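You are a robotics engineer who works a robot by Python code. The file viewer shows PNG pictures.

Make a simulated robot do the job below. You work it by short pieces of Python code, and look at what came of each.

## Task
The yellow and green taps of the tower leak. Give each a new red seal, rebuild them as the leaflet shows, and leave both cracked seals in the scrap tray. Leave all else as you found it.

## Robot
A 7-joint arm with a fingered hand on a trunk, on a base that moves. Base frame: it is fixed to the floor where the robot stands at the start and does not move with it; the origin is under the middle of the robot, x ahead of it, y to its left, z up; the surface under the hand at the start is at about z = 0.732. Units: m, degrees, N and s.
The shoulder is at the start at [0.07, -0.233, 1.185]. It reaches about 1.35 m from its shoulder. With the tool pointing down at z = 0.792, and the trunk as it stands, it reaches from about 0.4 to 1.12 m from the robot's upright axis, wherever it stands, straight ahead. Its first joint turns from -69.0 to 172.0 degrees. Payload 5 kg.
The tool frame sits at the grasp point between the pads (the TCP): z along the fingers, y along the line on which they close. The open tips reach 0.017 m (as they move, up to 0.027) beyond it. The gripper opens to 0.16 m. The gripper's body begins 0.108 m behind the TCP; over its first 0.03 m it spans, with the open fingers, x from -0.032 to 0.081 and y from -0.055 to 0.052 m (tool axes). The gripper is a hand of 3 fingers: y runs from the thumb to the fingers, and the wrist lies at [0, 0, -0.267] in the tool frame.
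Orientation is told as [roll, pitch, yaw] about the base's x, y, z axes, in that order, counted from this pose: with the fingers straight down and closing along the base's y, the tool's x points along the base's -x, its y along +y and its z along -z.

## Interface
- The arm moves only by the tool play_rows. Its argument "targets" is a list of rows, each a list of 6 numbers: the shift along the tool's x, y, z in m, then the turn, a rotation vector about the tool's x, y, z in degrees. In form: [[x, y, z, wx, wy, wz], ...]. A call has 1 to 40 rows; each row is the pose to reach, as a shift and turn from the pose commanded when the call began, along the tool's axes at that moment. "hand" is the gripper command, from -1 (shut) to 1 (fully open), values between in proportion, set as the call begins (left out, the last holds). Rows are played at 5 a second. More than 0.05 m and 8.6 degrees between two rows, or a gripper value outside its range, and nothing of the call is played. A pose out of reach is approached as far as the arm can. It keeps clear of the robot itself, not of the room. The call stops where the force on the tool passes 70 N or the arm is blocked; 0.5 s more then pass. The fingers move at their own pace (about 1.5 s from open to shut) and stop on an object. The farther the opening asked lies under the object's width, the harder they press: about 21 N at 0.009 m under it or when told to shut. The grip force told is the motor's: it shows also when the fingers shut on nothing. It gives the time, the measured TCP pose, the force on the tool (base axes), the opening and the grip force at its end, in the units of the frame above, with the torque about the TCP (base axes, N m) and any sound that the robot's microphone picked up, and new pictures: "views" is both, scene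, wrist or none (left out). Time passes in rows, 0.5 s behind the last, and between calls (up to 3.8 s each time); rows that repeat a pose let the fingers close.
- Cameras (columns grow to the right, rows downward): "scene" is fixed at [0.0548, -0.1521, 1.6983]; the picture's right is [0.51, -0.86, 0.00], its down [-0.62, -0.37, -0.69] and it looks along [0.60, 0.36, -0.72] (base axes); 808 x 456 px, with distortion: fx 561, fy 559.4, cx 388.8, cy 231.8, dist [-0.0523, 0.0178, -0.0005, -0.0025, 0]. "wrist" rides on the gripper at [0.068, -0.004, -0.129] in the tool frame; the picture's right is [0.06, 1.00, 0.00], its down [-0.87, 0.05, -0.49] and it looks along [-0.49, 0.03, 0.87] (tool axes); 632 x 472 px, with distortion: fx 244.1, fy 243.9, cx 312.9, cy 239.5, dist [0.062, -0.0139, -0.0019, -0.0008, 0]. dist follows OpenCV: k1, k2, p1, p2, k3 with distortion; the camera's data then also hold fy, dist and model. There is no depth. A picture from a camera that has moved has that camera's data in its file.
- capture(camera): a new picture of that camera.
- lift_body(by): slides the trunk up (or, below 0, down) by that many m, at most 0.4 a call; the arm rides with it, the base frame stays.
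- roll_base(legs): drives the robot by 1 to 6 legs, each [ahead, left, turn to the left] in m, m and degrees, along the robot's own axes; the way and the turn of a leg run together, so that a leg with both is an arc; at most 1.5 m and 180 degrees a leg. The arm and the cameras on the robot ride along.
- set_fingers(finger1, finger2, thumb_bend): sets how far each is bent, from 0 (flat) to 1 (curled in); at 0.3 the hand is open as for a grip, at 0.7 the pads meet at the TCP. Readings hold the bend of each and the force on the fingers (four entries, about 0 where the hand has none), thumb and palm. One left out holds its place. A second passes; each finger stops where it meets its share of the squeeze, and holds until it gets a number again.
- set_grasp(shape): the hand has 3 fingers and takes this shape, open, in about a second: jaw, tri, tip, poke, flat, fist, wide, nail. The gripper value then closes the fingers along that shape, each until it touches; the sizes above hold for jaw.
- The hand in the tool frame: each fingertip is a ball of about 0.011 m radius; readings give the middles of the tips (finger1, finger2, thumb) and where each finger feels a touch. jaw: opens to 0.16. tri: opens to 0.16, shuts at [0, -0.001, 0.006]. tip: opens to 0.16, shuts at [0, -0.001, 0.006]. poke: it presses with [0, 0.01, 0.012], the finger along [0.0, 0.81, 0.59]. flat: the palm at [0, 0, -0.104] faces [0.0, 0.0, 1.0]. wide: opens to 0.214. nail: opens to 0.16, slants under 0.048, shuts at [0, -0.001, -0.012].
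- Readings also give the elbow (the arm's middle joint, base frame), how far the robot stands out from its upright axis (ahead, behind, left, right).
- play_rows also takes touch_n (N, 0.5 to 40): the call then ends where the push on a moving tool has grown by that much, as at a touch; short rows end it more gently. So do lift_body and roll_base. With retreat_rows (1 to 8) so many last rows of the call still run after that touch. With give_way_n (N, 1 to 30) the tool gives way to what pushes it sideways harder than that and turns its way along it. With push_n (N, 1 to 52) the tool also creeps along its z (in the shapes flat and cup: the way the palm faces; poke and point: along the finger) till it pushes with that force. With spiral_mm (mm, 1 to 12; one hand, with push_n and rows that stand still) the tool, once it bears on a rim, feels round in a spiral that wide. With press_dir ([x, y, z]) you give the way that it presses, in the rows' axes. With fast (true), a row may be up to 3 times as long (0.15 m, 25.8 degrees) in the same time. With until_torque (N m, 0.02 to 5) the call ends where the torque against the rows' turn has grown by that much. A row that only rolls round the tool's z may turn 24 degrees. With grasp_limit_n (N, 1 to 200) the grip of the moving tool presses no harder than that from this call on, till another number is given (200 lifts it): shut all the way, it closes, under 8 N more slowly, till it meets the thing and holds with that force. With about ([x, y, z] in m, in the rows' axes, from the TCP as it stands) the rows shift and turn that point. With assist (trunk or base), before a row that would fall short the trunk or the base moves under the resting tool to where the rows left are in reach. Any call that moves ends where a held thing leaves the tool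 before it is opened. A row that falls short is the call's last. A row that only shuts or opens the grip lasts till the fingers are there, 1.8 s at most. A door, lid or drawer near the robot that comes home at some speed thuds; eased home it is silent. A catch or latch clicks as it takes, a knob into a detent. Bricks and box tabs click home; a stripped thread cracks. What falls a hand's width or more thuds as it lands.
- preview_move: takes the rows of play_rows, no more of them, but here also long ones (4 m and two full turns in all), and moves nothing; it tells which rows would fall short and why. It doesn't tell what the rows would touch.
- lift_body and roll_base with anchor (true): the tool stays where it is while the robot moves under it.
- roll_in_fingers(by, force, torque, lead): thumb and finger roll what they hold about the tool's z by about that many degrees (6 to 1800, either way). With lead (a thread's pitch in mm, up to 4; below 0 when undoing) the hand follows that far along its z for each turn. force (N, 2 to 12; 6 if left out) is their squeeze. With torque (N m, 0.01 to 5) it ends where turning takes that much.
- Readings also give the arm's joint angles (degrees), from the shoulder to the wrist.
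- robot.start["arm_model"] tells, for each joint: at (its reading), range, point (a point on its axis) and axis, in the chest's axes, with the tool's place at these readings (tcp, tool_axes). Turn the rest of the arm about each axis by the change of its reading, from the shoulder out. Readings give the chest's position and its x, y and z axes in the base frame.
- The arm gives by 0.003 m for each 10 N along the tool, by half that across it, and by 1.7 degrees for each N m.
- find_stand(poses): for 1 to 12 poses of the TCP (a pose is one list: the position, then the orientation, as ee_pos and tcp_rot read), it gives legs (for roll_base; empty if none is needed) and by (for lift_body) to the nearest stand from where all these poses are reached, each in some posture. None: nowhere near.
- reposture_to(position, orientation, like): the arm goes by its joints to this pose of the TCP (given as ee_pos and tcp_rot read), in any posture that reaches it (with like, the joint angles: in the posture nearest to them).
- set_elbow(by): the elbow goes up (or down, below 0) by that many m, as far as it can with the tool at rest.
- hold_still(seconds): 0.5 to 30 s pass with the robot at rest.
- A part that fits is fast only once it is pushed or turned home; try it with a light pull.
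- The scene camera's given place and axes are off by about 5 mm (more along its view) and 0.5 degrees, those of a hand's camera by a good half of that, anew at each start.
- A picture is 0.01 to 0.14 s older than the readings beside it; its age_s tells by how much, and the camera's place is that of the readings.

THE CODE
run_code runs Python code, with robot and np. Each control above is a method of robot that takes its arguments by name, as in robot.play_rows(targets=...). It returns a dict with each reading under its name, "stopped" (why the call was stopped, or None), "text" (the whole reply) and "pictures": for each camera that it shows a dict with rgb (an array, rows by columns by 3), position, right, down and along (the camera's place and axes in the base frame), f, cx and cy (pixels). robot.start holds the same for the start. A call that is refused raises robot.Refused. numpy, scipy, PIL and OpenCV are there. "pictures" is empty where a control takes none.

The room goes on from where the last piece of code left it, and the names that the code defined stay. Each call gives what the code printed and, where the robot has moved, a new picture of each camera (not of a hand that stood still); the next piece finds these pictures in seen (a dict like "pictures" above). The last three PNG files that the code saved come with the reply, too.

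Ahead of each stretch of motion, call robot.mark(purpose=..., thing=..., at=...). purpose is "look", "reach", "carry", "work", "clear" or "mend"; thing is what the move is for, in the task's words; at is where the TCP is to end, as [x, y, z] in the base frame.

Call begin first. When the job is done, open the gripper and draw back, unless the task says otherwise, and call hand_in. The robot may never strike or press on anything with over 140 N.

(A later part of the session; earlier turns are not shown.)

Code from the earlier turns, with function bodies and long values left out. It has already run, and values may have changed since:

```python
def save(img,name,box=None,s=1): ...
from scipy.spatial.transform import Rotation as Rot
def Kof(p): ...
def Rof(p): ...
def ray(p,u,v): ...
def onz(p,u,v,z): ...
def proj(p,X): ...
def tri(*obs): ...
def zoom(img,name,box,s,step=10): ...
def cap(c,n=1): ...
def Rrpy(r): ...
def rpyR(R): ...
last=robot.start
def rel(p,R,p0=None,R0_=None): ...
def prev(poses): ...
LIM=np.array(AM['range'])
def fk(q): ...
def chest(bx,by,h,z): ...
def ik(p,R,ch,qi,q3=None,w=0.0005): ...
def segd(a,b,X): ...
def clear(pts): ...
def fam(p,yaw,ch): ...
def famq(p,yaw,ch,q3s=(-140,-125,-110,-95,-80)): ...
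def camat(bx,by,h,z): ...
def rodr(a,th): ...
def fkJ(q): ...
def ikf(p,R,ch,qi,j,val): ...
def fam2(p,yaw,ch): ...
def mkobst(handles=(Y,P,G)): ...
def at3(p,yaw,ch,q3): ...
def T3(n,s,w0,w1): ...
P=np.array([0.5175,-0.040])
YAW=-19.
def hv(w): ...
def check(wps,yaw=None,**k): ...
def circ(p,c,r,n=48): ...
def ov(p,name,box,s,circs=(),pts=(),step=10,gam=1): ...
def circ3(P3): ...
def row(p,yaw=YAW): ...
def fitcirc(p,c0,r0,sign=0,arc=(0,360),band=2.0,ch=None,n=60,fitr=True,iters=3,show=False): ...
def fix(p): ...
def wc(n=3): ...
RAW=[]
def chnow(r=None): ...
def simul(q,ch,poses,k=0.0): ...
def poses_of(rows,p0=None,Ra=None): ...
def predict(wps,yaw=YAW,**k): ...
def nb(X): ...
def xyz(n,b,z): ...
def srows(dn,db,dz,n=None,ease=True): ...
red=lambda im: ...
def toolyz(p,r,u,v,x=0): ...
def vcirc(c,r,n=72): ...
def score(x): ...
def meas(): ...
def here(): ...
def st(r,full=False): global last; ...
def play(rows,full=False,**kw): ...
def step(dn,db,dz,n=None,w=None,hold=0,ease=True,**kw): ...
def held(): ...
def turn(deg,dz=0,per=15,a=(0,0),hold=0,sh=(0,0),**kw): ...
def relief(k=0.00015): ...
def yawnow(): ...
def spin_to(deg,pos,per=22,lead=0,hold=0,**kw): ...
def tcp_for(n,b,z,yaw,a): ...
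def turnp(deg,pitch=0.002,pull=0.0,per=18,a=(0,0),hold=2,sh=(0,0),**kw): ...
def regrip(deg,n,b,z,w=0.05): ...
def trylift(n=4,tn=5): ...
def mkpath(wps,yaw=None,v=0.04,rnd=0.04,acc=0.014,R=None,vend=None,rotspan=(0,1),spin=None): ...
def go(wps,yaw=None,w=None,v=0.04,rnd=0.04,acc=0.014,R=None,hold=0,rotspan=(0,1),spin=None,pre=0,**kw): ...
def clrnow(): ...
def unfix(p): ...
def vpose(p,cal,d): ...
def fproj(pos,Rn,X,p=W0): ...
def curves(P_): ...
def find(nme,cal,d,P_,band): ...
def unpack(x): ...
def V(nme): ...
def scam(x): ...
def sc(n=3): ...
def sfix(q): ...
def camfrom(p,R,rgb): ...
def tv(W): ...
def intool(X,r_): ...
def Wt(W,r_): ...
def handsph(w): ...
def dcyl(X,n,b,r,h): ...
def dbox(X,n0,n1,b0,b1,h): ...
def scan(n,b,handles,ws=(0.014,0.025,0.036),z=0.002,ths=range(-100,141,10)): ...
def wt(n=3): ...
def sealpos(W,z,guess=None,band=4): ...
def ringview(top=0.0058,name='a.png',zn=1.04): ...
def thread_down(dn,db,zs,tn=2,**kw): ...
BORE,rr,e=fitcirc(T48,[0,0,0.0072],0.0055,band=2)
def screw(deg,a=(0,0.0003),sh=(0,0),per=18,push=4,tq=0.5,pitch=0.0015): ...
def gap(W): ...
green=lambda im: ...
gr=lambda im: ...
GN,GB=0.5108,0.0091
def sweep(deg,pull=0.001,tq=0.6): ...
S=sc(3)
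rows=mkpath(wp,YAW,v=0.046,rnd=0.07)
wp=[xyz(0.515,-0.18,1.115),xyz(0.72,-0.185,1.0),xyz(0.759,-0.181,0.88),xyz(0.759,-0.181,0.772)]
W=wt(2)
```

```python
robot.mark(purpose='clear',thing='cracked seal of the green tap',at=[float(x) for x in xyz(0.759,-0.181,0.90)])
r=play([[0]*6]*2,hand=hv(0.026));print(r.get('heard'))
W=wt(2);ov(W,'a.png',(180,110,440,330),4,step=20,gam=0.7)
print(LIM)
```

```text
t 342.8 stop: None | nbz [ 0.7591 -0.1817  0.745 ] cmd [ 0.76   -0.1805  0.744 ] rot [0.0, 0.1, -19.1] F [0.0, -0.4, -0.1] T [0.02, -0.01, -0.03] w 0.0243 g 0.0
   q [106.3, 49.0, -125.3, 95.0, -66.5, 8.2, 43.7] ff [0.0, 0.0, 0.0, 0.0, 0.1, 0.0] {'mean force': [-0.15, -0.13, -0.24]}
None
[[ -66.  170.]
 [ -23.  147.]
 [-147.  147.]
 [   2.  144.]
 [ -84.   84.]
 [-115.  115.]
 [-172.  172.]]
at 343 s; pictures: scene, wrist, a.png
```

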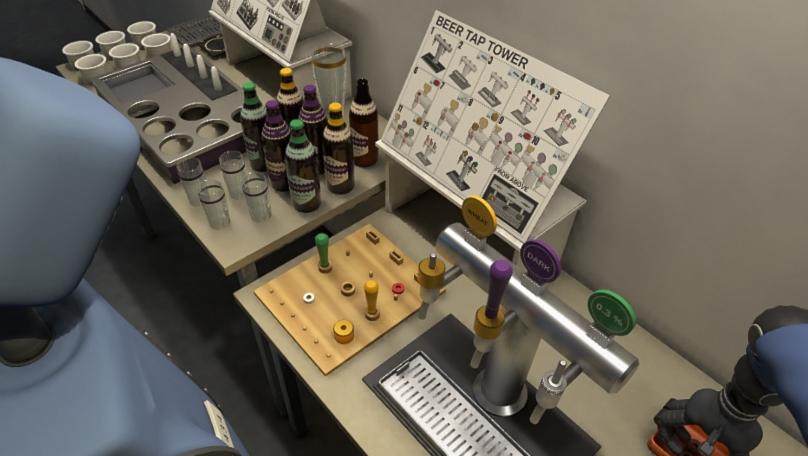

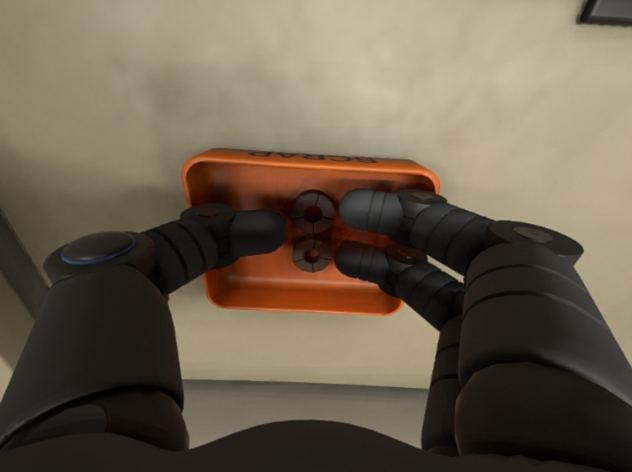

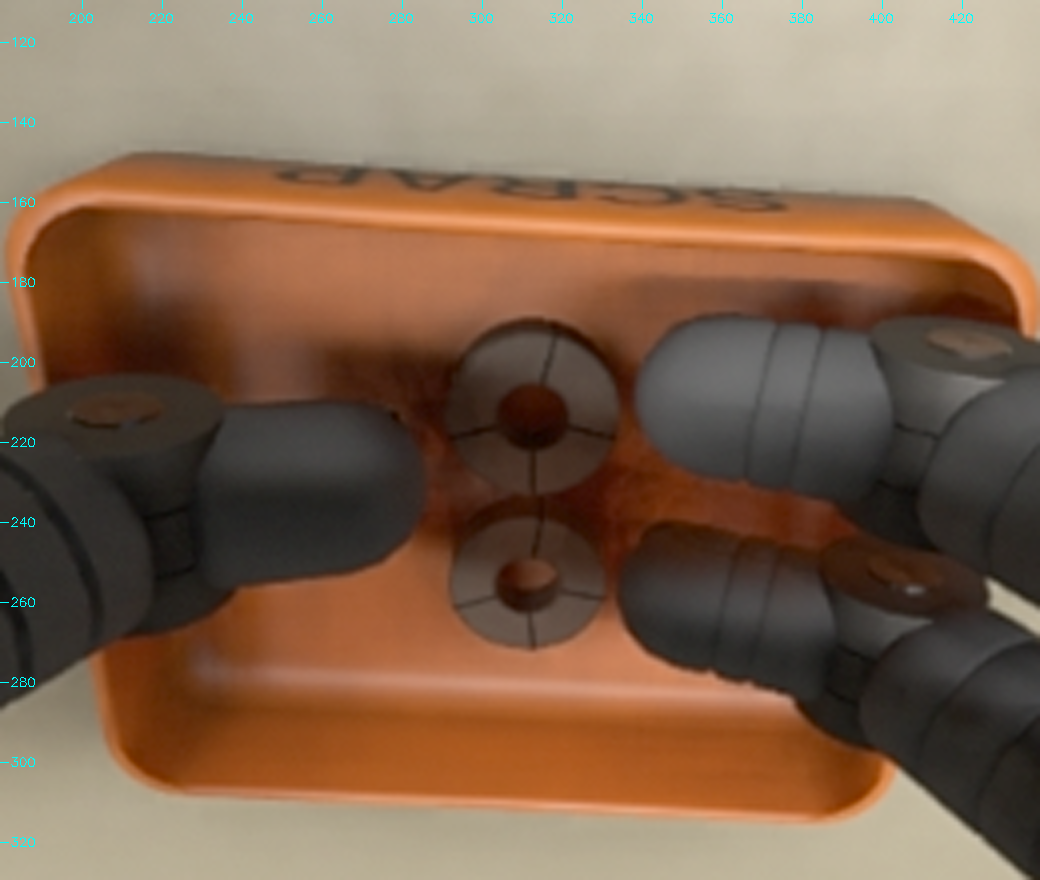

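```python
def simul2(q,ch,poses,m=15,g=0.5):
    q=np.array(q,float);out=[];L=LIM.copy()
    for p,R in poses:
        pc=ch[1].T@(np.array(p)-ch[0]);Rc=ch[1].T@R
        for it in range(4):
            a,b,pts,J=fkJ(q);e=np.r_[pc-a,Rot.from_matrix(Rc@b.T).as_rotvec()]
            Ji=np.linalg.pinv(J);z=g*(np.maximum(0,L[:,0]+m-q)-np.maximum(0,q-(L[:,1]-m)))
            q+=np.degrees(Ji@e)+((np.eye(7)-Ji@J)@z if it<2 else 0)
        out.append((q.copy(),fkJ(q)[2]@ch[1].T+ch[0]))
    return out
def family(X,yaw,dz,q_init):
    ch=chnow();ch=(ch[0]+[0,0,dz],ch[1]);R=Rrpy([0,0,yaw]);res=[]
    q=simul(q_init,ch,[(X,R)]*3)[-1][0]
    for sgn in (1,-1):
        qq=q.copy()
        for i in range(40):
            J=fkJ(qq)[3];nvec=np.linalg.svd(J)[2][-1];nvec*=np.sign(nvec[2])*sgn
            qq,pts=simul(qq+nvec*4,ch,[(X,R)])[-1]
            if (qq<LIM[:,0]).any() or (qq>LIM[:,1]).any(): break
            res.append((qq.copy(),clear(pts),pts[3]))
    return sorted(res,key=lambda t:t[0][2])
SB=xyz(0.6195,0.4407,0.7345)
for dz in (0,0.1,0.2,0.3):
    print('lift',dz)
    for q,c,e in family(SB,18,dz,[105,0,-115,100,-60,10,70])[::3]: print('  ',q.round(),'%.3f'%c,nb(e))
```

```text
lift 0
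   [ 124.  -20. -146.  102.  -19.   20.   81.] 0.117 [0.4991 0.2217 1.452 ]
   [ 121.  -16. -141.  102.  -28.   19.   77.] 0.106 [0.5241 0.1851 1.4332]
   [ 117.  -12. -136.  101.  -36.   17.   73.] 0.093 [0.5468 0.1506 1.408 ]
   [ 113.   -8. -130.  101.  -44.   15.   69.] 0.078 [0.5667 0.1187 1.3769]
   [ 108.   -5. -124.  100.  -52.   12.   66.] 0.062 [0.5833 0.0901 1.3407]
   [ 102.   -2. -116.   99.  -62.    8.   62.] 0.039 [0.5995 0.0583 1.2858]
   [  97.    0. -110.   98.  -69.    4.   59.] 0.023 [0.6068 0.0398 1.2408]
   [  92.    2. -104.   97.  -77.    0.   57.] 0.018 [0.6099 0.0265 1.1939]
   [ 87.   3. -97.  96. -83.  -4.  56.] 0.010 [0.6087 0.0185 1.146 ]
lift 0.1
   [ 112.  -19. -146.   97.  -25.   14.   76.] 0.116 [0.5472 0.2137 1.4547]
   [ 109.  -15. -141.   97.  -33.   13.   72.] 0.105 [0.5671 0.1773 1.4312]
   [ 105.  -11. -135.   96.  -41.   10.   68.] 0.091 [0.5835 0.1431 1.4019]
   [ 101.   -8. -129.   96.  -49.    7.   64.] 0.076 [0.5961 0.1117 1.3675]
   [  95.   -4. -121.   94.  -58.    3.   60.] 0.055 [0.6063 0.0757 1.3153]
   [  90.   -1. -115.   93.  -65.   -1.   57.] 0.039 [0.6088 0.0538 1.2725]
   [  85.    1. -108.   92.  -72.   -5.   54.] 0.025 [0.6069 0.0368 1.2279]
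   [  80.    2. -101.   91.  -79.  -10.   52.] 0.021 [0.6006 0.0251 1.1826]
lift 0.2
   [ 100.  -18. -146.   90.  -31.    9.   70.] 0.115 [0.5762 0.2004 1.4476]
   [  97.  -14. -140.   90.  -38.    7.   66.] 0.102 [0.5894 0.1655 1.4212]
   [  93.  -10. -134.   89.  -45.    4.   62.] 0.089 [0.5983 0.1329 1.39  ]
   [  88.   -6. -126.   88.  -54.   -1.   56.] 0.068 [0.6033 0.0944 1.3425]
   [  84.   -3. -119.   87.  -61.   -5.   52.] 0.052 [0.6018 0.0702 1.3036]
   [  79.   -1. -113.   86.  -67.   -9.   49.] 0.035 [0.5958 0.0506 1.2629]
   [  74.    1. -106.   85.  -73.  -14.   46.] 0.021 [0.5856 0.036  1.2216]
   [ 69.   2. -98.  84. -79. -20.  43.] 0.013 [0.5716 0.0267 1.1805]
lift 0.3
   [  88.  -16. -146.   81.  -35.    6.   63.] 0.111 [0.5825 0.1857 1.436 ]
   [  85.  -12. -139.   80.  -42.    2.   58.] 0.099 [0.5884 0.1538 1.4091]
   [  80.   -8. -130.   79.  -50.   -3.   52.] 0.079 [0.5893 0.1154 1.3681]
   [  76.   -5. -124.   78.  -56.   -7.   47.] 0.064 [0.5848 0.0906 1.3345]
   [  72.   -3. -117.   77.  -61.  -12.   43.] 0.047 [0.5762 0.0697 1.2993]
   [  68.   -1. -109.   76.  -67.  -17.   39.] 0.030 [0.5636 0.0534 1.2635]
   [  64.    1. -102.   75.  -71.  -22.   36.] 0.011 [0.5475 0.0417 1.2279]
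   [ 59.   1. -94.  74. -76. -28.  32.] 0.004 [0.5284 0.035  1.1932]
   [ 55.   2. -87.  73. -80. -34.  29.] 0.013 [0.5068 0.0333 1.1602]
at 343 s; pictures: none, as the robot has not moved
```

```python
obst=mkobst((P,))
wp=[xyz(0.76,-0.181,0.90),xyz(0.70,-0.17,1.14),xyz(0.63,-0.03,1.24),xyz(0.615,0.28,1.235),xyz(0.6195,0.4407,1.12),xyz(0.6195,0.4407,0.7345)]
rows=mkpath(wp,18,v=0.048,rnd=0.08,rotspan=(0.3,0.7))
ps=poses_of(rows)
for m in (0,15):
    o=simul2(last['joint angles'],chnow(),ps,m=m)
    print('m',m)
    for p_,x in zip(ps,o): print(nb(p_[0]),x[0].round(),'%.3f'%clear(x[1]),nb(x[1][3]))
scan(0.6195,0.4407,[0.424,0.5945],ths=range(10,70,5))
```

```text
m 0
[ 0.76   -0.1805  0.7536] [ 106.   49. -125.   95.  -67.    9.   43.] 0.211 [ 0.4229 -0.3908  1.2731]
[ 0.76   -0.1806  0.7767] [ 108.   49. -125.   95.  -68.   10.   44.] 0.216 [ 0.4182 -0.3925  1.2843]
[ 0.76   -0.1807  0.8136] [ 111.   49. -124.   96.  -71.   11.   44.] 0.221 [ 0.411  -0.3944  1.3018]
[ 0.7587 -0.1806  0.8603] [ 114.   50. -124.   96.  -74.   14.   43.] 0.230 [ 0.4017 -0.3957  1.3235]
[ 0.7542 -0.1799  0.9069] [ 118.   50. -123.   97.  -77.   16.   43.] 0.237 [ 0.3913 -0.3969  1.3445]
[ 0.7462 -0.1785  0.953 ] [ 121.   50. -122.   98.  -80.   18.   43.] 0.244 [ 0.3797 -0.398   1.3648]
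[ 0.7354 -0.1765  0.9984] [ 125.   50. -121.   99.  -84.   20.   43.] 0.255 [ 0.3673 -0.3988  1.3845]
[ 0.7241 -0.1744  1.0438] [ 128.   50. -121.   99.  -87.   23.   42.] 0.274 [ 0.3549 -0.3974  1.4057]
[ 0.7122 -0.1705  1.0888] [ 132.   49. -121.   99.  -89.   26.   42.] 0.297 [ 0.3424 -0.3926  1.4303]
[ 0.6976 -0.1561  1.1306] [ 136.   48. -122.  100.  -91.   29.   42.] 0.318 [ 0.3311 -0.3832  1.4578]
[ 0.6808 -0.1303  1.1657] [ 140.   46. -123.  101.  -91.   33.   44.] 0.332 [ 0.3216 -0.3695  1.4858]
[ 0.6632 -0.0964  1.1926] [ 143.   44. -123.  104.  -90.   36.   44.] 0.340 [ 0.3143 -0.3526  1.5125]
[ 0.6468 -0.0591  1.2155] [ 146.   41. -123.  105.  -89.   40.   45.] 0.349 [ 0.3093 -0.3328  1.5375]
[ 0.6347 -0.0168  1.2312] [ 147.   38. -122.  107.  -87.   42.   47.] 0.357 [ 0.3104 -0.3094  1.5586]
[0.6277 0.0288 1.2382] [ 147.   35. -120.  108.  -85.   44.   49.] 0.363 [ 0.3195 -0.2838  1.5734]
[0.6249 0.0755 1.2383] [ 146.   32. -117.  108.  -83.   45.   51.] 0.364 [ 0.3349 -0.2564  1.5825]
[0.6226 0.1222 1.2375] [ 145.   29. -115.  108.  -81.   46.   53.] 0.359 [ 0.3512 -0.2268  1.5898]
[0.6204 0.1689 1.2368] [ 144.   25. -113.  107.  -79.   46.   54.] 0.360 [ 0.3667 -0.1946  1.596 ]
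[0.6182 0.2156 1.2356] [ 143.   21. -111.  105.  -78.   46.   55.] 0.359 [ 0.3812 -0.16    1.601 ]
[0.6167 0.2617 1.2279] [ 141.   18. -110.  104.  -76.   46.   55.] 0.350 [ 0.3968 -0.1248  1.6018]
[0.6163 0.3055 1.2118] [ 140.   14. -108.  103.  -74.   45.   56.] 0.339 [ 0.414  -0.0902  1.5975]
[0.6168 0.3457 1.188 ] [ 137.   11. -108.  102.  -73.   44.   56.] 0.325 [ 0.4322 -0.0572  1.5882]
[0.6179 0.3835 1.1605] [ 135.    7. -107.  100.  -71.   42.   56.] 0.313 [ 0.4495 -0.0243  1.576 ]
[0.6188 0.4154 1.1266] [ 133.    4. -107.   99.  -69.   40.   58.] 0.296 [0.4679 0.0045 1.5584]
[0.6193 0.4349 1.0843] [ 130.    2. -108.  100.  -67.   37.   61.] 0.272 [0.4872 0.0232 1.5357]
[0.6195 0.4407 1.038 ] [ 127.    1. -109.  101.  -66.   33.   63.] 0.241 [0.5058 0.031  1.5108]
[0.6195 0.4407 0.9912] [ 124.    1. -110.  102.  -64.   29.   64.] 0.211 [0.523  0.0352 1.485 ]
[0.6195 0.4407 0.9444] [ 121.    0. -112.  103.  -62.   25.   65.] 0.187 [0.5387 0.041  1.458 ]
[0.6195 0.4407 0.8977] [ 117.   -0. -114.  103.  -61.   22.   65.] 0.170 [0.553  0.048  1.4298]
[0.6195 0.4407 0.8509] [ 114.   -1. -116.  102.  -59.   18.   65.] 0.138 [0.5658 0.0559 1.4003]
[0.6195 0.4407 0.8041] [ 111.   -2. -118.  102.  -58.   15.   65.] 0.103 [0.5769 0.0644 1.3696]
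[0.6195 0.4407 0.7672] [ 109.   -3. -120.  101.  -57.   13.   65.] 0.077 [0.5843 0.0714 1.3445]
[0.6195 0.4407 0.7441] [ 107.   -4. -121.  100.  -56.   11.   65.] 0.060 [0.5884 0.0759 1.3283]
[0.6195 0.4407 0.7345] [ 106.   -4. -122.  100.  -56.   11.   65.] 0.054 [0.59   0.0777 1.3216]
m 15
[ 0.76   -0.1805  0.7536] [ 106.   49. -125.   95.  -67.    9.   43.] 0.211 [ 0.4229 -0.3908  1.2731]
[ 0.76   -0.1806  0.7767] [ 108.   49. -125.   95.  -68.   10.   44.] 0.216 [ 0.4182 -0.3925  1.2843]
[ 0.76   -0.1807  0.8136] [ 111.   49. -125.   96.  -71.   11.   44.] 0.221 [ 0.4111 -0.3939  1.3029]
[ 0.7587 -0.1806  0.8603] [ 115.   49. -125.   96.  -73.   14.   44.] 0.229 [ 0.4018 -0.3939  1.3285]
[ 0.7542 -0.1799  0.9069] [ 120.   49. -126.   97.  -75.   17.   44.] 0.236 [ 0.3908 -0.3925  1.3567]
[ 0.7462 -0.1785  0.953 ] [ 125.   49. -128.   98.  -77.   20.   44.] 0.244 [ 0.3773 -0.3898  1.3868]
[ 0.7354 -0.1765  0.9984] [ 130.   48. -130.   99.  -78.   23.   44.] 0.255 [ 0.3613 -0.3855  1.4185]
[ 0.7241 -0.1744  1.0438] [ 135.   47. -132.  100.  -79.   27.   44.] 0.274 [ 0.3437 -0.3782  1.4517]
[ 0.7122 -0.1705  1.0888] [ 140.   45. -135.  100.  -79.   31.   44.] 0.297 [ 0.3253 -0.3679  1.4845]
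[ 0.6976 -0.1561  1.1306] [ 145.   43. -136.  101.  -80.   35.   44.] 0.318 [ 0.3087 -0.3547  1.5147]
[ 0.6808 -0.1303  1.1657] [ 148.   41. -137.  103.  -80.   38.   46.] 0.332 [ 0.2945 -0.3384  1.5425]
[ 0.6632 -0.0964  1.1926] [ 151.   39. -137.  105.  -79.   42.   47.] 0.340 [ 0.2829 -0.3196  1.5678]
[ 0.6468 -0.0591  1.2155] [ 154.   36. -136.  107.  -77.   45.   48.] 0.349 [ 0.2737 -0.2985  1.5907]
[ 0.6347 -0.0168  1.2312] [ 155.   33. -135.  108.  -75.   47.   49.] 0.357 [ 0.2708 -0.2744  1.6099]
[0.6277 0.0288 1.2382] [ 155.   30. -133.  109.  -72.   49.   52.] 0.363 [ 0.2757 -0.2484  1.6243]
[0.6249 0.0755 1.2383] [ 154.   28. -130.  109.  -70.   50.   54.] 0.364 [ 0.2884 -0.2222  1.6326]
[0.6226 0.1222 1.2375] [ 153.   25. -127.  109.  -68.   50.   56.] 0.359 [ 0.3032 -0.195   1.6381]
[0.6204 0.1689 1.2368] [ 151.   22. -125.  108.  -66.   51.   57.] 0.360 [ 0.3181 -0.1656  1.6424]
[0.6182 0.2156 1.2356] [ 150.   18. -122.  107.  -65.   51.   58.] 0.359 [ 0.3323 -0.1338  1.6455]
[0.6167 0.2617 1.2279] [ 149.   15. -120.  105.  -63.   51.   59.] 0.350 [ 0.3483 -0.1011  1.6449]
[0.6163 0.3055 1.2118] [ 147.   12. -118.  104.  -62.   50.   60.] 0.339 [ 0.3667 -0.0686  1.6398]
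[0.6168 0.3457 1.188 ] [ 144.    8. -117.  103.  -60.   48.   61.] 0.325 [ 0.3865 -0.037   1.6303]
[0.6179 0.3835 1.1605] [ 142.    5. -116.  102.  -58.   47.   61.] 0.313 [ 0.4057 -0.0049  1.618 ]
[0.6188 0.4154 1.1266] [ 139.    2. -116.  101.  -57.   44.   63.] 0.296 [0.4264 0.0233 1.6007]
[0.6193 0.4349 1.0843] [ 136.    0. -116.  101.  -56.   41.   65.] 0.272 [0.4482 0.0425 1.579 ]
[0.6195 0.4407 1.038 ] [ 133.   -1. -117.  102.  -54.   37.   67.] 0.241 [0.4692 0.0517 1.5557]
[0.6195 0.4407 0.9912] [ 130.   -2. -118.  103.  -53.   33.   68.] 0.211 [0.4889 0.0579 1.5314]
[0.6195 0.4407 0.9444] [ 127.   -2. -120.  104.  -52.   29.   68.] 0.187 [0.5074 0.0657 1.5054]
[0.6195 0.4407 0.8977] [ 124.   -3. -121.  104.  -50.   25.   69.] 0.170 [0.5246 0.0747 1.4777]
[0.6195 0.4407 0.8509] [ 120.   -5. -123.  103.  -49.   22.   69.] 0.150 [0.5402 0.0845 1.4482]
[0.6195 0.4407 0.8041] [ 117.   -6. -125.  103.  -48.   19.   69.] 0.118 [0.5543 0.0949 1.4169]
[0.6195 0.4407 0.7672] [ 114.   -7. -127.  102.  -47.   16.   69.] 0.094 [0.564  0.1031 1.3912]
[0.6195 0.4407 0.7441] [ 112.   -7. -128.  101.  -46.   15.   69.] 0.080 [0.5695 0.1084 1.3745]
[0.6195 0.4407 0.7345] [ 112.   -7. -129.  101.  -46.   14.   68.] 0.074 [0.5716 0.1105 1.3675]
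10 peg 0.0084 slot 0.0247 ring 0.0404 handle -0.0117
15 peg 0.0103 slot 0.0211 ring 0.0371 handle -0.0099
20 peg 0.0131 slot 0.0172 ring 0.0341 handle -0.0065
25 peg 0.0104 slot 0.0133 ring 0.0317 handle -0.0019
30 peg 0.0084 slot 0.0093 ring 0.0301 handle 0.0033
35 peg 0.0075 slot 0.0053 ring 0.0292 handle 0.0088
40 peg 0.0057 slot 0.0017 ring 0.0290 handle 0.0146
45 peg 0.0037 slot -0.0013 ring 0.0297 handle 0.0205
50 peg 0.0017 slot -0.0032 ring 0.0284 handle 0.0237
55 peg -0.0002 slot -0.0045 ring 0.0248 handle 0.0187
60 peg -0.0021 slot -0.0053 ring 0.0213 handle 0.0132
65 peg -0.0039 slot -0.0061 ring 0.0182 handle 0.0072
at 343 s; pictures: none, as the robot has not moved
```

```python
robot.mark(purpose='reach',thing='new red seal',at=[float(x) for x in xyz(0.6195,0.4407,0.7345)])
wp[-1]=xyz(0.6195,0.4407,0.85)
rows=mkpath(wp,14,v=0.048,rnd=0.08,rotspan=(0.3,0.75))
pv=robot.preview_move(targets=rows)['text'];print(pv,len(rows))
if 'every row is in reach' in pv:
    r=play(rows+[rows[-1]],hand=hv(0.030))
    print('clr',clrnow(),nb(np.array(r['elbow'])))
    W=wt(3)
    c,rr,e=fitcirc(W,xyz(0.6195,0.4407,0.740),0.0133,ch=red,sign=-1,band=4);print(nb(c),rr,e)
    ov(W,'a.png',(250,110,380,240),7,[(c,rr)],gam=0.7)
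    o=simul2(last['joint angles'],chnow(),poses_of(mkpath([xyz(0.6195,0.4407,0.7345)])));print(o[-1][0].round(),clear(o[-1][1]))
```

```text
every row is in reach
fingertips at the last pose, as now bent (base frame): [[0.707, 0.238, 0.863], [0.736, 0.246, 0.862], [0.733, 0.195, 0.864]] 31
t 349.5 stop: None | nbz [0.6207 0.4408 0.8532] cmd [0.6195 0.4407 0.85  ] rot [-0.1, 0.0, 13.9] F [0.1, 0.7, 0.0] T [-0.02, 0.03, 0.02] w 0.0279 g 0.1
   q [118.4, -2.5, -119.6, 103.6, -54.1, 20.6, 71.7] ff [0.0, 0.0, 0.0, 0.0, 0.0, 0.0] 
clr 0.1514385460378599 [0.5451 0.0733 1.4323]
[0.6191 0.4398 0.74  ] 0.013476139704010768 0.11536858919130374
[ 110.   -5. -125.  101.  -50.   13.   70.] 0.064995365762704
at 350 s; pictures: scene, wrist, a.png
```

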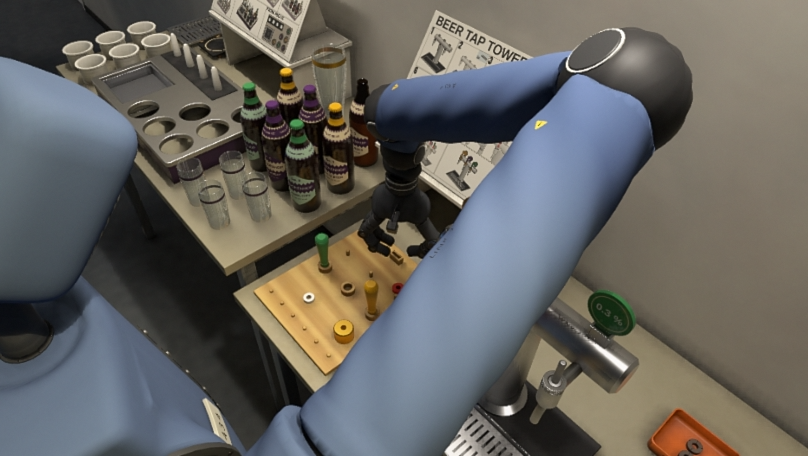

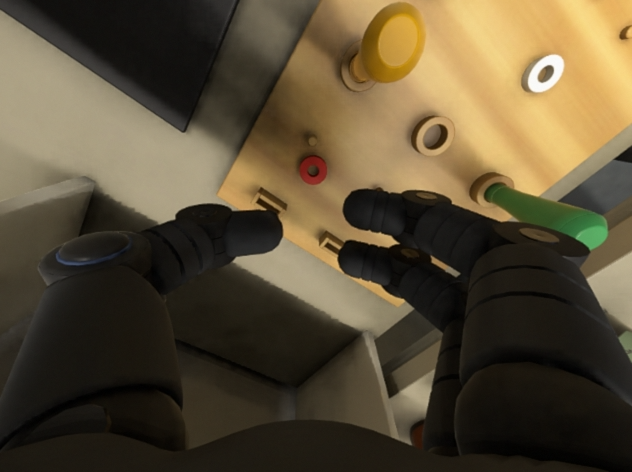

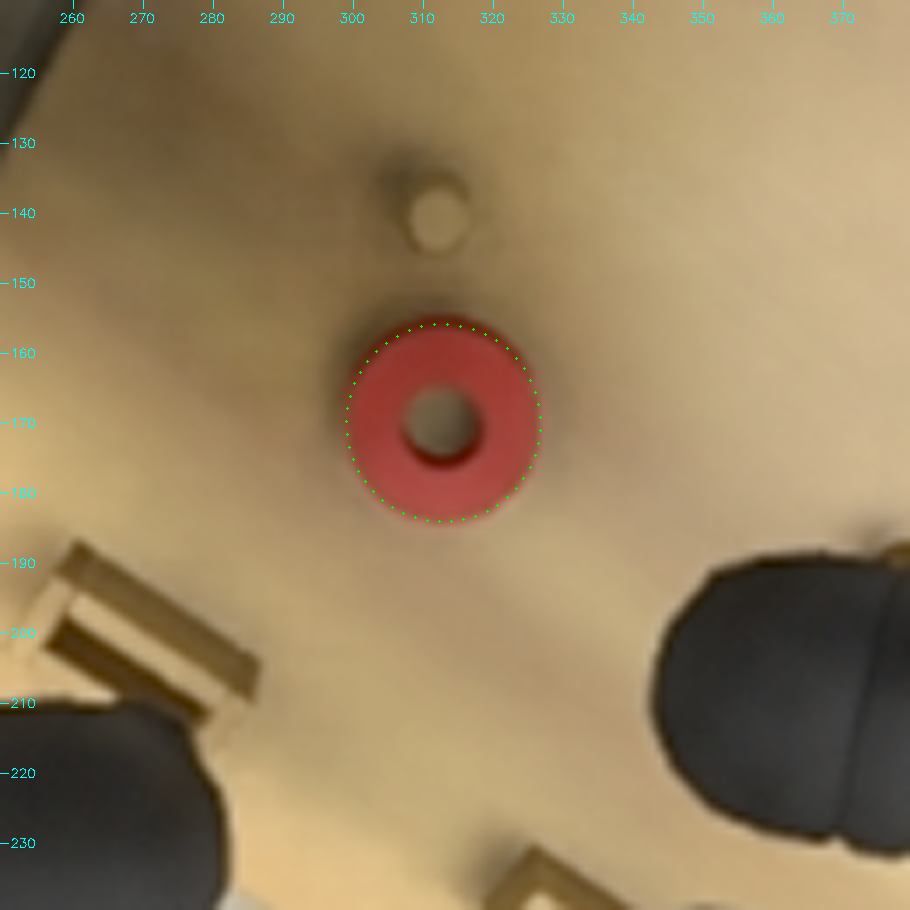

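```python
SBn=nb(c).copy()
r=st(robot.set_elbow(by=0.06));print(nb(np.array(r['elbow'])),clrnow())
o=simul2(last['joint angles'],chnow(),poses_of(mkpath([xyz(0.6195,0.4407,0.7345)])));print(o[-1][0].round(),clear(o[-1][1]))
if clear(o[-1][1])>0.075:
    d=SBn[:2]-nb(meas()[0])[:2];print(d)
    r=step(d[0],d[1],0.765-meas()[0][2],n=6,w=0.037,hold=1)
    print('clr',clrnow(),nb(np.array(r['elbow'])))
    W=wt(3)
    c,rr,e=fitcirc(W,xyz(*SBn[:2],0.740),0.0133,ch=red,sign=-1,band=4);print(nb(c),rr,e)
    ov(W,'a.png',(230,130,400,300),6,[(c,rr)],gam=0.7)
    o=simul2(last['joint angles'],chnow(),poses_of(mkpath([xyz(0.6195,0.4407,0.7345)])));print(o[-1][0].round(),clear(o[-1][1]))
```

```text
t 350.5 stop: None | nbz [0.6198 0.4423 0.8536] cmd [0.6195 0.4407 0.85  ] rot [-0.2, 0.0, 13.9] F [-0.5, -0.1, 0.1] T [-0.05, -0.02, 0.01] w 0.0279 g 0.0
   q [126.1, -7.4, -129.1, 104.7, -40.0, 24.7, 77.0] ff [0.1, 0.0, 0.0, 0.0, 0.0, 0.0] 
[0.5082 0.1194 1.4903] 0.15893204101768052
[ 115.  -10. -133.  102.  -39.   16.   75.] 0.08673260238369493
[-0.0007 -0.0025]
t 352.2 stop: None | nbz [0.6184 0.4375 0.7644] cmd [0.6188 0.4382 0.7614] rot [-0.1, 0.0, 13.9] F [0.0, 1.0, -0.1] T [-0.01, 0.01, -0.01] w 0.034 g 0.1
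   q [115.2, -6.4, -127.7, 103.0, -45.9, 16.0, 73.7] ff [0.1, 0.0, 0.0, 0.1, 0.1, 0.1] 
clr 0.09569634790767113 [0.5597 0.1111 1.3973]
[0.6195 0.4404 0.74  ] 0.013742747385871137 0.14633682308551055
[ 113.   -7. -129.  101.  -45.   15.   73.] 0.0761711682004605
at 352 s; pictures: scene, wrist, a.png
```

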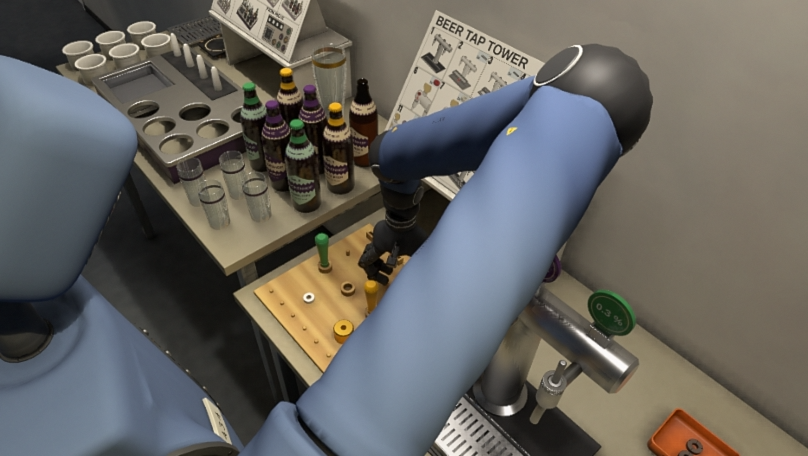

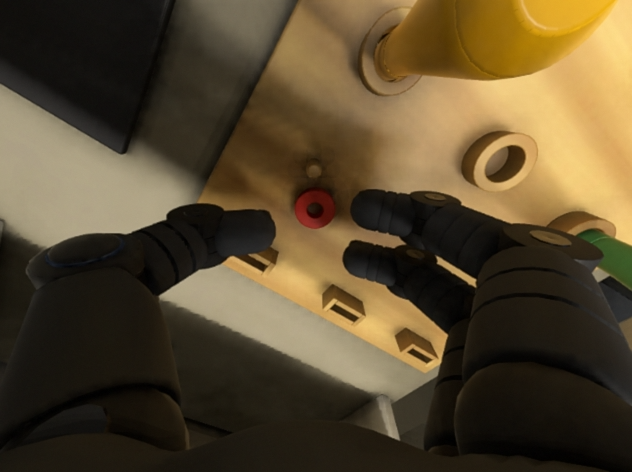

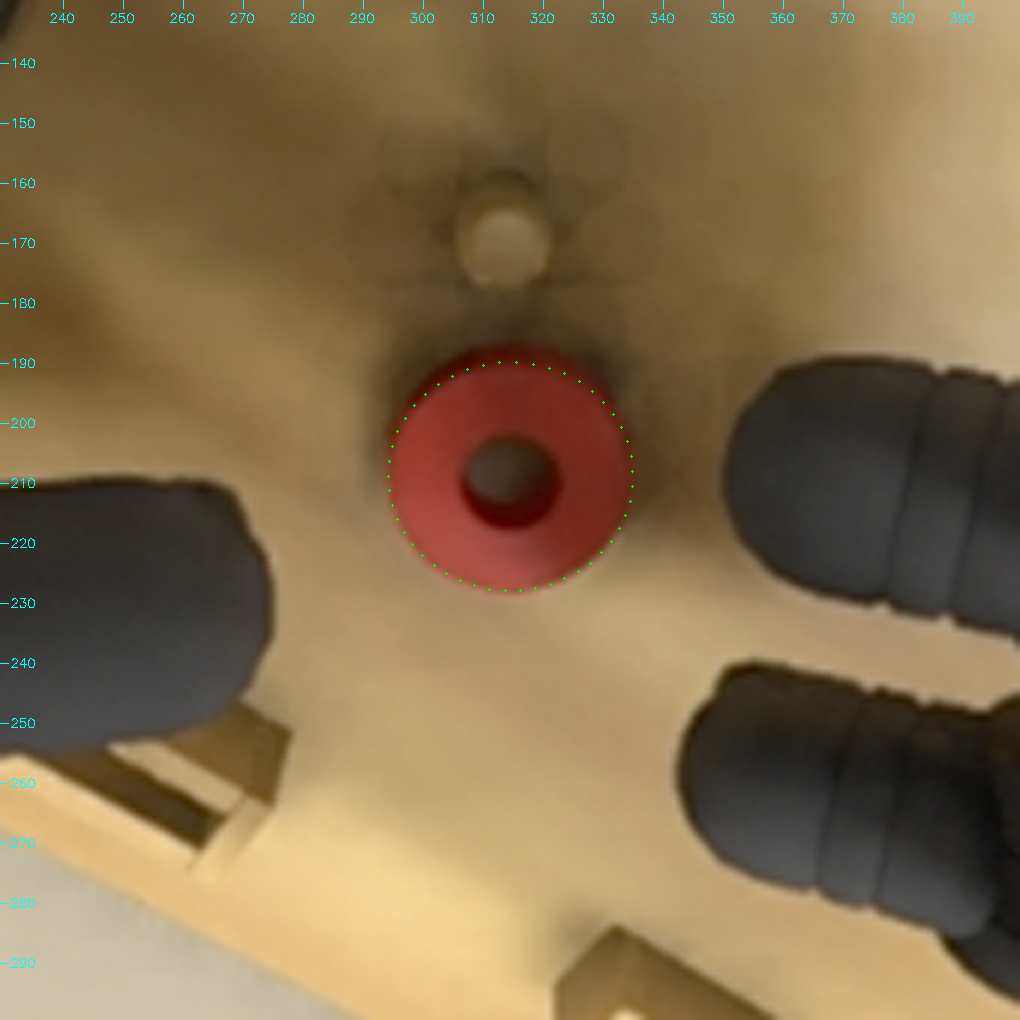

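```python
Wp=fix(RAW[-2][0])
print(nb(Wp['position']),nb(W['position']))
ov(Wp,'a.png',(330,0,440,100),8,[(xyz(0.5318,0.424,0.822),0.015),(xyz(0.5318,0.424,0.746),0.010)],[xyz(0.5318,0.424,0.8374)],gam=0.7)
ov(W,'b.png',(350,0,632,110),3,[(xyz(0.5318,0.424,0.822),0.015),(xyz(0.5318,0.424,0.746),0.010)],[xyz(0.5318,0.424,0.8374)],gam=0.7,step=20)
p,R=meas()
for x,y in((0.081,0.0),(0.081,0.02),(0.081,-0.02),(0.068,-0.004)):
    print(nb(xyz(0.6195,0.4404,0.7345)+R@[x,y,-0.108]))
```

```text
[0.5703 0.4062 0.9812] [0.5682 0.4028 0.8935]
[0.5511 0.397  0.8425]
[0.5404 0.4138 0.8425]
[0.5619 0.3801 0.8425]
[0.5642 0.4006 0.8425]
at 352 s; pictures: a.png, b.png
```

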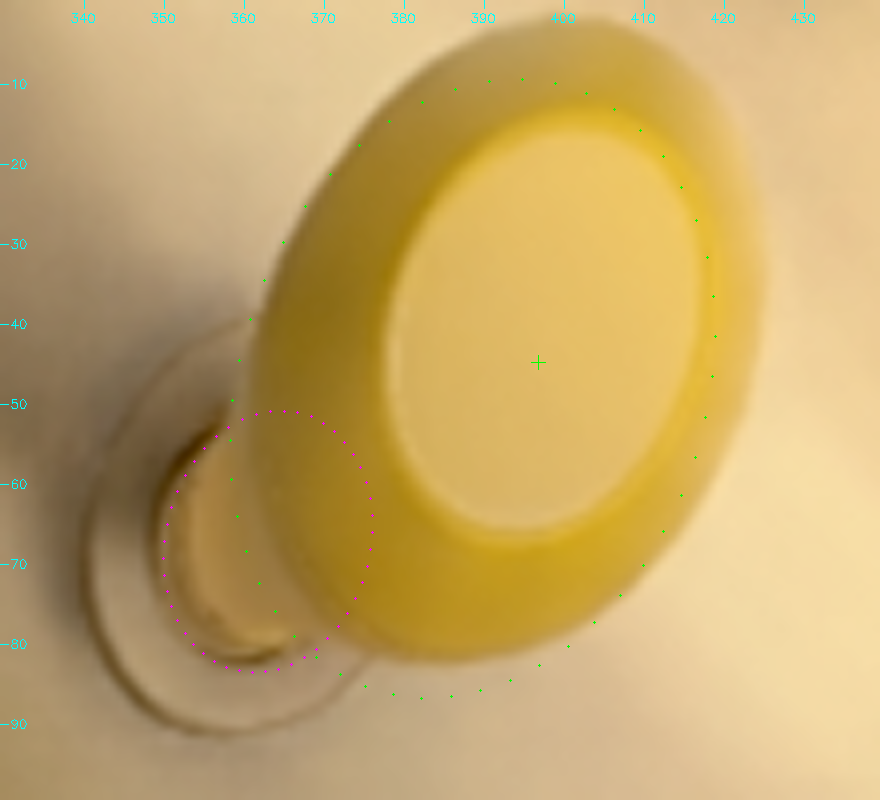

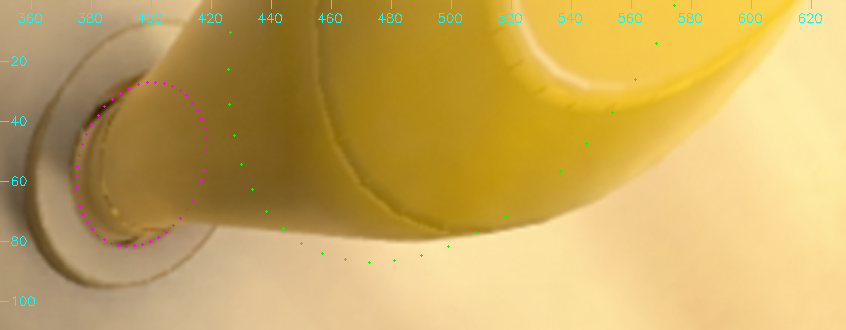

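```python
r=thread_down(0.0008,0.0022,[0.003,0.008,0.013,0.018,0.022,0.025,0.027,0.028],tn=3)
print('clr',clrnow())
W=wt(3)
c,rr,e=fitcirc(W,xyz(0.6195,0.4404,0.740),0.0133,ch=red,sign=-1,band=4,arc=(-60,130),fitr=False);print(nb(c),rr,e)
p,R=meas();print('in tool',R.T@(c-p))
ov(W,'a.png',(250,170,380,290),7,[(c,rr)],gam=0.7)
```

```text
t 354.0 stop: None | nbz [0.6198 0.4401 0.734 ] cmd [0.6196 0.4404 0.7334] rot [-0.1, 0.0, 13.9] F [0.3, -0.6, 0.0] T [-0.01, 0.01, 0.03] w 0.034 g 0.1
   q [111.2, -6.1, -126.7, 101.4, -48.5, 13.5, 72.0] ff [0.1, 0.0, 0.0, 0.0, 0.0, 0.0] 
clr 0.07313314828209487
[0.6204 0.4413 0.74  ] 0.0133 0.1553785733813075
in tool [-0.0012  0.0007 -0.006 ]
at 354 s; pictures: scene, wrist, a.png
```

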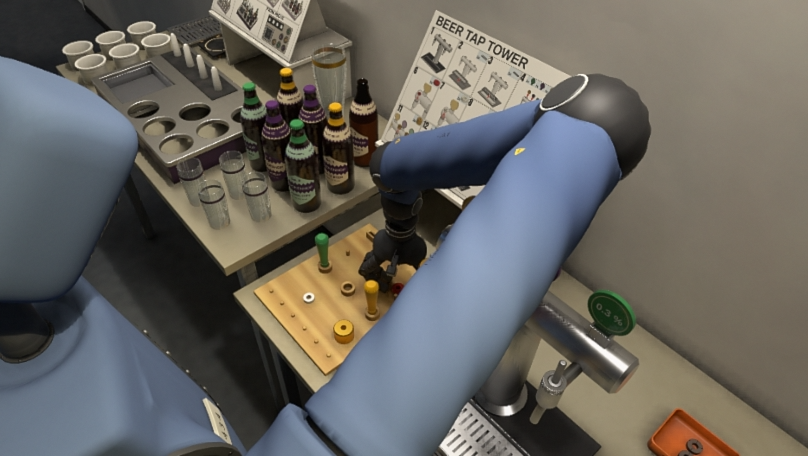

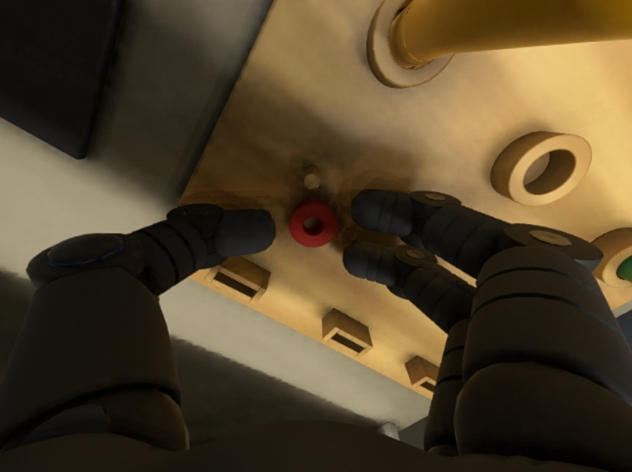

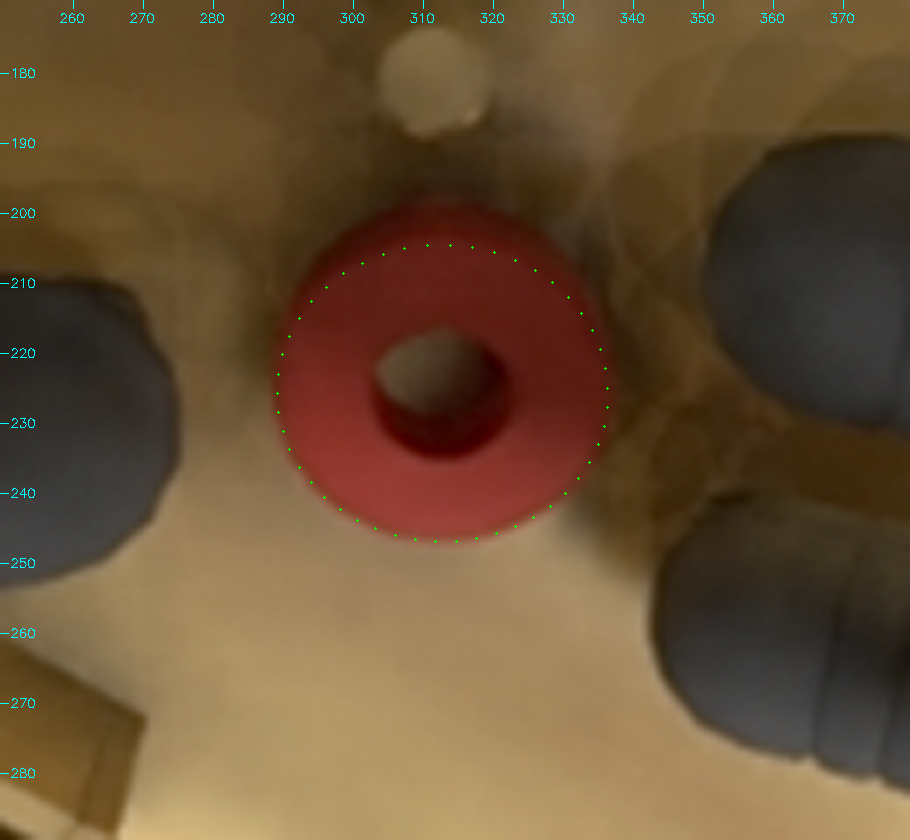

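```python
r=play([[0]*6]*4,hand=-1,grasp_limit_n=8);held()
if r['finger_force']>5 and 0.011<r['gripper_width']<0.017:
    robot.mark(purpose='carry',thing='new red seal',at=[float(x) for x in xyz(GN,GB,1.043)])
    r=play([[0,0,-z,0,0,0] for z in (0.004,0.012,0.022,0.034)])
    W=wt(3);T=tv(W)
    c,rr,e=sealpos(W,0.006);print(c,rr,e)
    c1,r1,e1=fitcirc(T,c,0.0056,ch=red,sign=1,arc=(100,260),band=2,fitr=False);print(c1,e1)
    ov(T,'a.png',(270,185,355,265),11,[(c,rr),(c1,0.0056)],gam=0.6)
    print(BORE)
```

```text
t 357.0 stop: None | nbz [0.6204 0.4401 0.7356] cmd [0.6196 0.4404 0.7334] rot [-0.1, 0.0, 13.9] F [0.8, -0.3, 3.4] T [-0.02, 0.0, -0.01] w 0.0127 g 7.2
   q [111.3, -6.0, -126.7, 101.4, -48.5, 13.5, 72.0] ff [3.6, 4.0, 0.0, 0.1, 7.6, 0.0] {'mean force': [0.0, 0.03, 0.82], 'touch': [[0.0084, 0.0101, -0.0017], [-0.0089, 0.0086, -0.0006], [-0.0001, -0.0137, -0.0017]]}
tips centre [0.0003 0.0008] r 0.0104 nbz [0.6197 0.4406 0.7301] [[0.0147, 0.0166, -0.0109], [-0.0146, 0.0162, -0.0114], [-0.0005, -0.0206, -0.0127]] [[0.0084, 0.0101, -0.0017], [-0.0089, 0.0086, -0.0006], [-0.0001, -0.0137, -0.0017]]
t 358.2 stop: None | nbz [0.6185 0.4395 0.7674] cmd [0.6196 0.4404 0.7674] rot [-0.1, -0.1, 13.9] F [0.7, -0.5, -0.4] T [-0.02, -0.02, -0.01] w 0.0126 g 8.0
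   q [113.4, -5.0, -124.7, 102.6, -49.9, 15.2, 72.2] ff [3.6, 4.3, 0.1, 0.1, 7.0, 0.1] {'touch': [[0.0092, 0.0102, -0.0021], [-0.0085, 0.0087, -0.0006], [-0.0008, -0.0128, -0.0017]]}
[0.0015 0.0004 0.006 ] 0.011437382555941077 0.328012084275106
[-0.0012 -0.0001  0.006 ] 0.11209506105090654
[-0.      0.0009  0.0072]
at 358 s; pictures: scene, wrist, a.png
```

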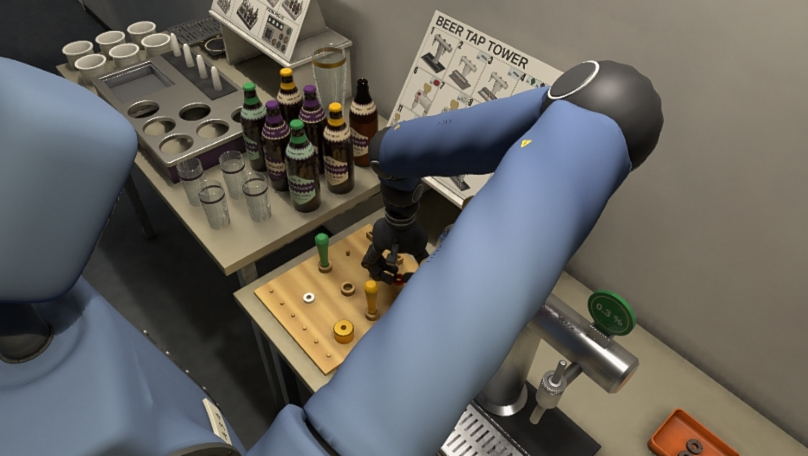

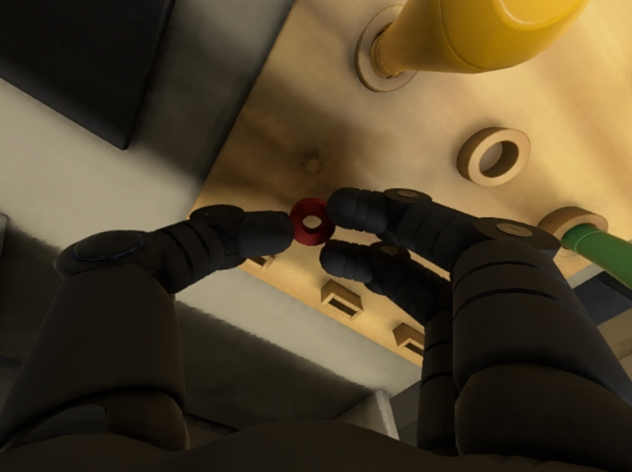

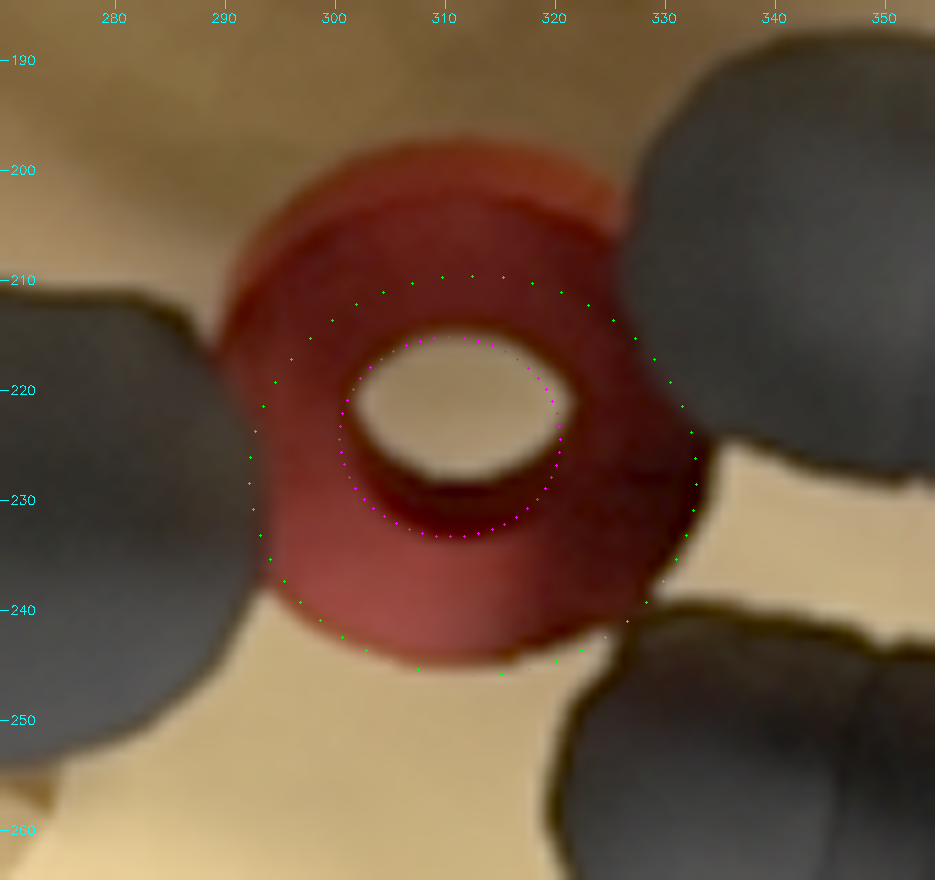

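```python
wp=[xyz(0.6195,0.4404,1.10),xyz(0.56,0.27,1.228),xyz(GN+0.001,GB+0.0005,1.232),xyz(GN+0.001,GB+0.0005,1.0975)]
rows=mkpath(wp,YAW,v=0.048,rnd=0.07,rotspan=(0.25,0.7))
print([tuple(float(x) for x in nb(q[0]).round(3)) for q in poses_of(rows)])
pv=robot.preview_move(targets=rows)['text'];print(pv)
if 'every row is in reach' in pv:
    r=play(rows+[rows[-1]])
    W=wt(3);T=tv(W);zt=meas()[0][2]
    c1,r1,e1=fitcirc(T,[-0.0004,0,0.0045],0.0056,band=1.5,fitr=False);print('bore',c1,e1)
    BORE=c1
    T,zt=ringview()
```

```text
[(0.62, 0.44, 0.777), (0.62, 0.44, 0.799), (0.62, 0.44, 0.835), (0.62, 0.44, 0.881), (0.62, 0.44, 0.926), (0.62, 0.44, 0.972), (0.62, 0.44, 1.018), (0.618, 0.437, 1.063), (0.612, 0.42, 1.105), (0.602, 0.39, 1.138), (0.59, 0.355, 1.164), (0.578, 0.32, 1.19), (0.566, 0.282, 1.212), (0.555, 0.239, 1.225), (0.546, 0.195, 1.229), (0.538, 0.15, 1.23), (0.53, 0.105, 1.23), (0.521, 0.06, 1.23), (0.514, 0.022, 1.208), (0.512, 0.01, 1.165), (0.512, 0.01, 1.129), (0.512, 0.01, 1.107), (0.512, 0.01, 1.098)]
every row is in reach
fingertips at the last pose, as now bent (base frame): [[0.478, -0.133, 1.11], [0.506, -0.144, 1.11], [0.48, -0.174, 1.112]]
t 364.1 stop: None | nbz [0.5098 0.0092 1.1007] cmd [0.5118 0.0096 1.0975] rot [0.0, 0.1, -19.1] F [-0.1, -1.7, -0.5] T [-0.02, 0.01, 0.0] w 0.0127 g 8.0
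   q [149.2, 44.6, -124.7, 132.4, -71.3, 36.1, 80.5] ff [4.2, 4.4, 0.1, 0.0, 6.9, 0.0] {'touch': [[0.009, 0.0098, -0.0022], [-0.0089, 0.0078, -0.0023], [0.0009, -0.0135, -0.002]]}
bore [-0.0003 -0.0006  0.0045] 0.17149616872775655
at 364 s; pictures: scene, wrist, a.png
```

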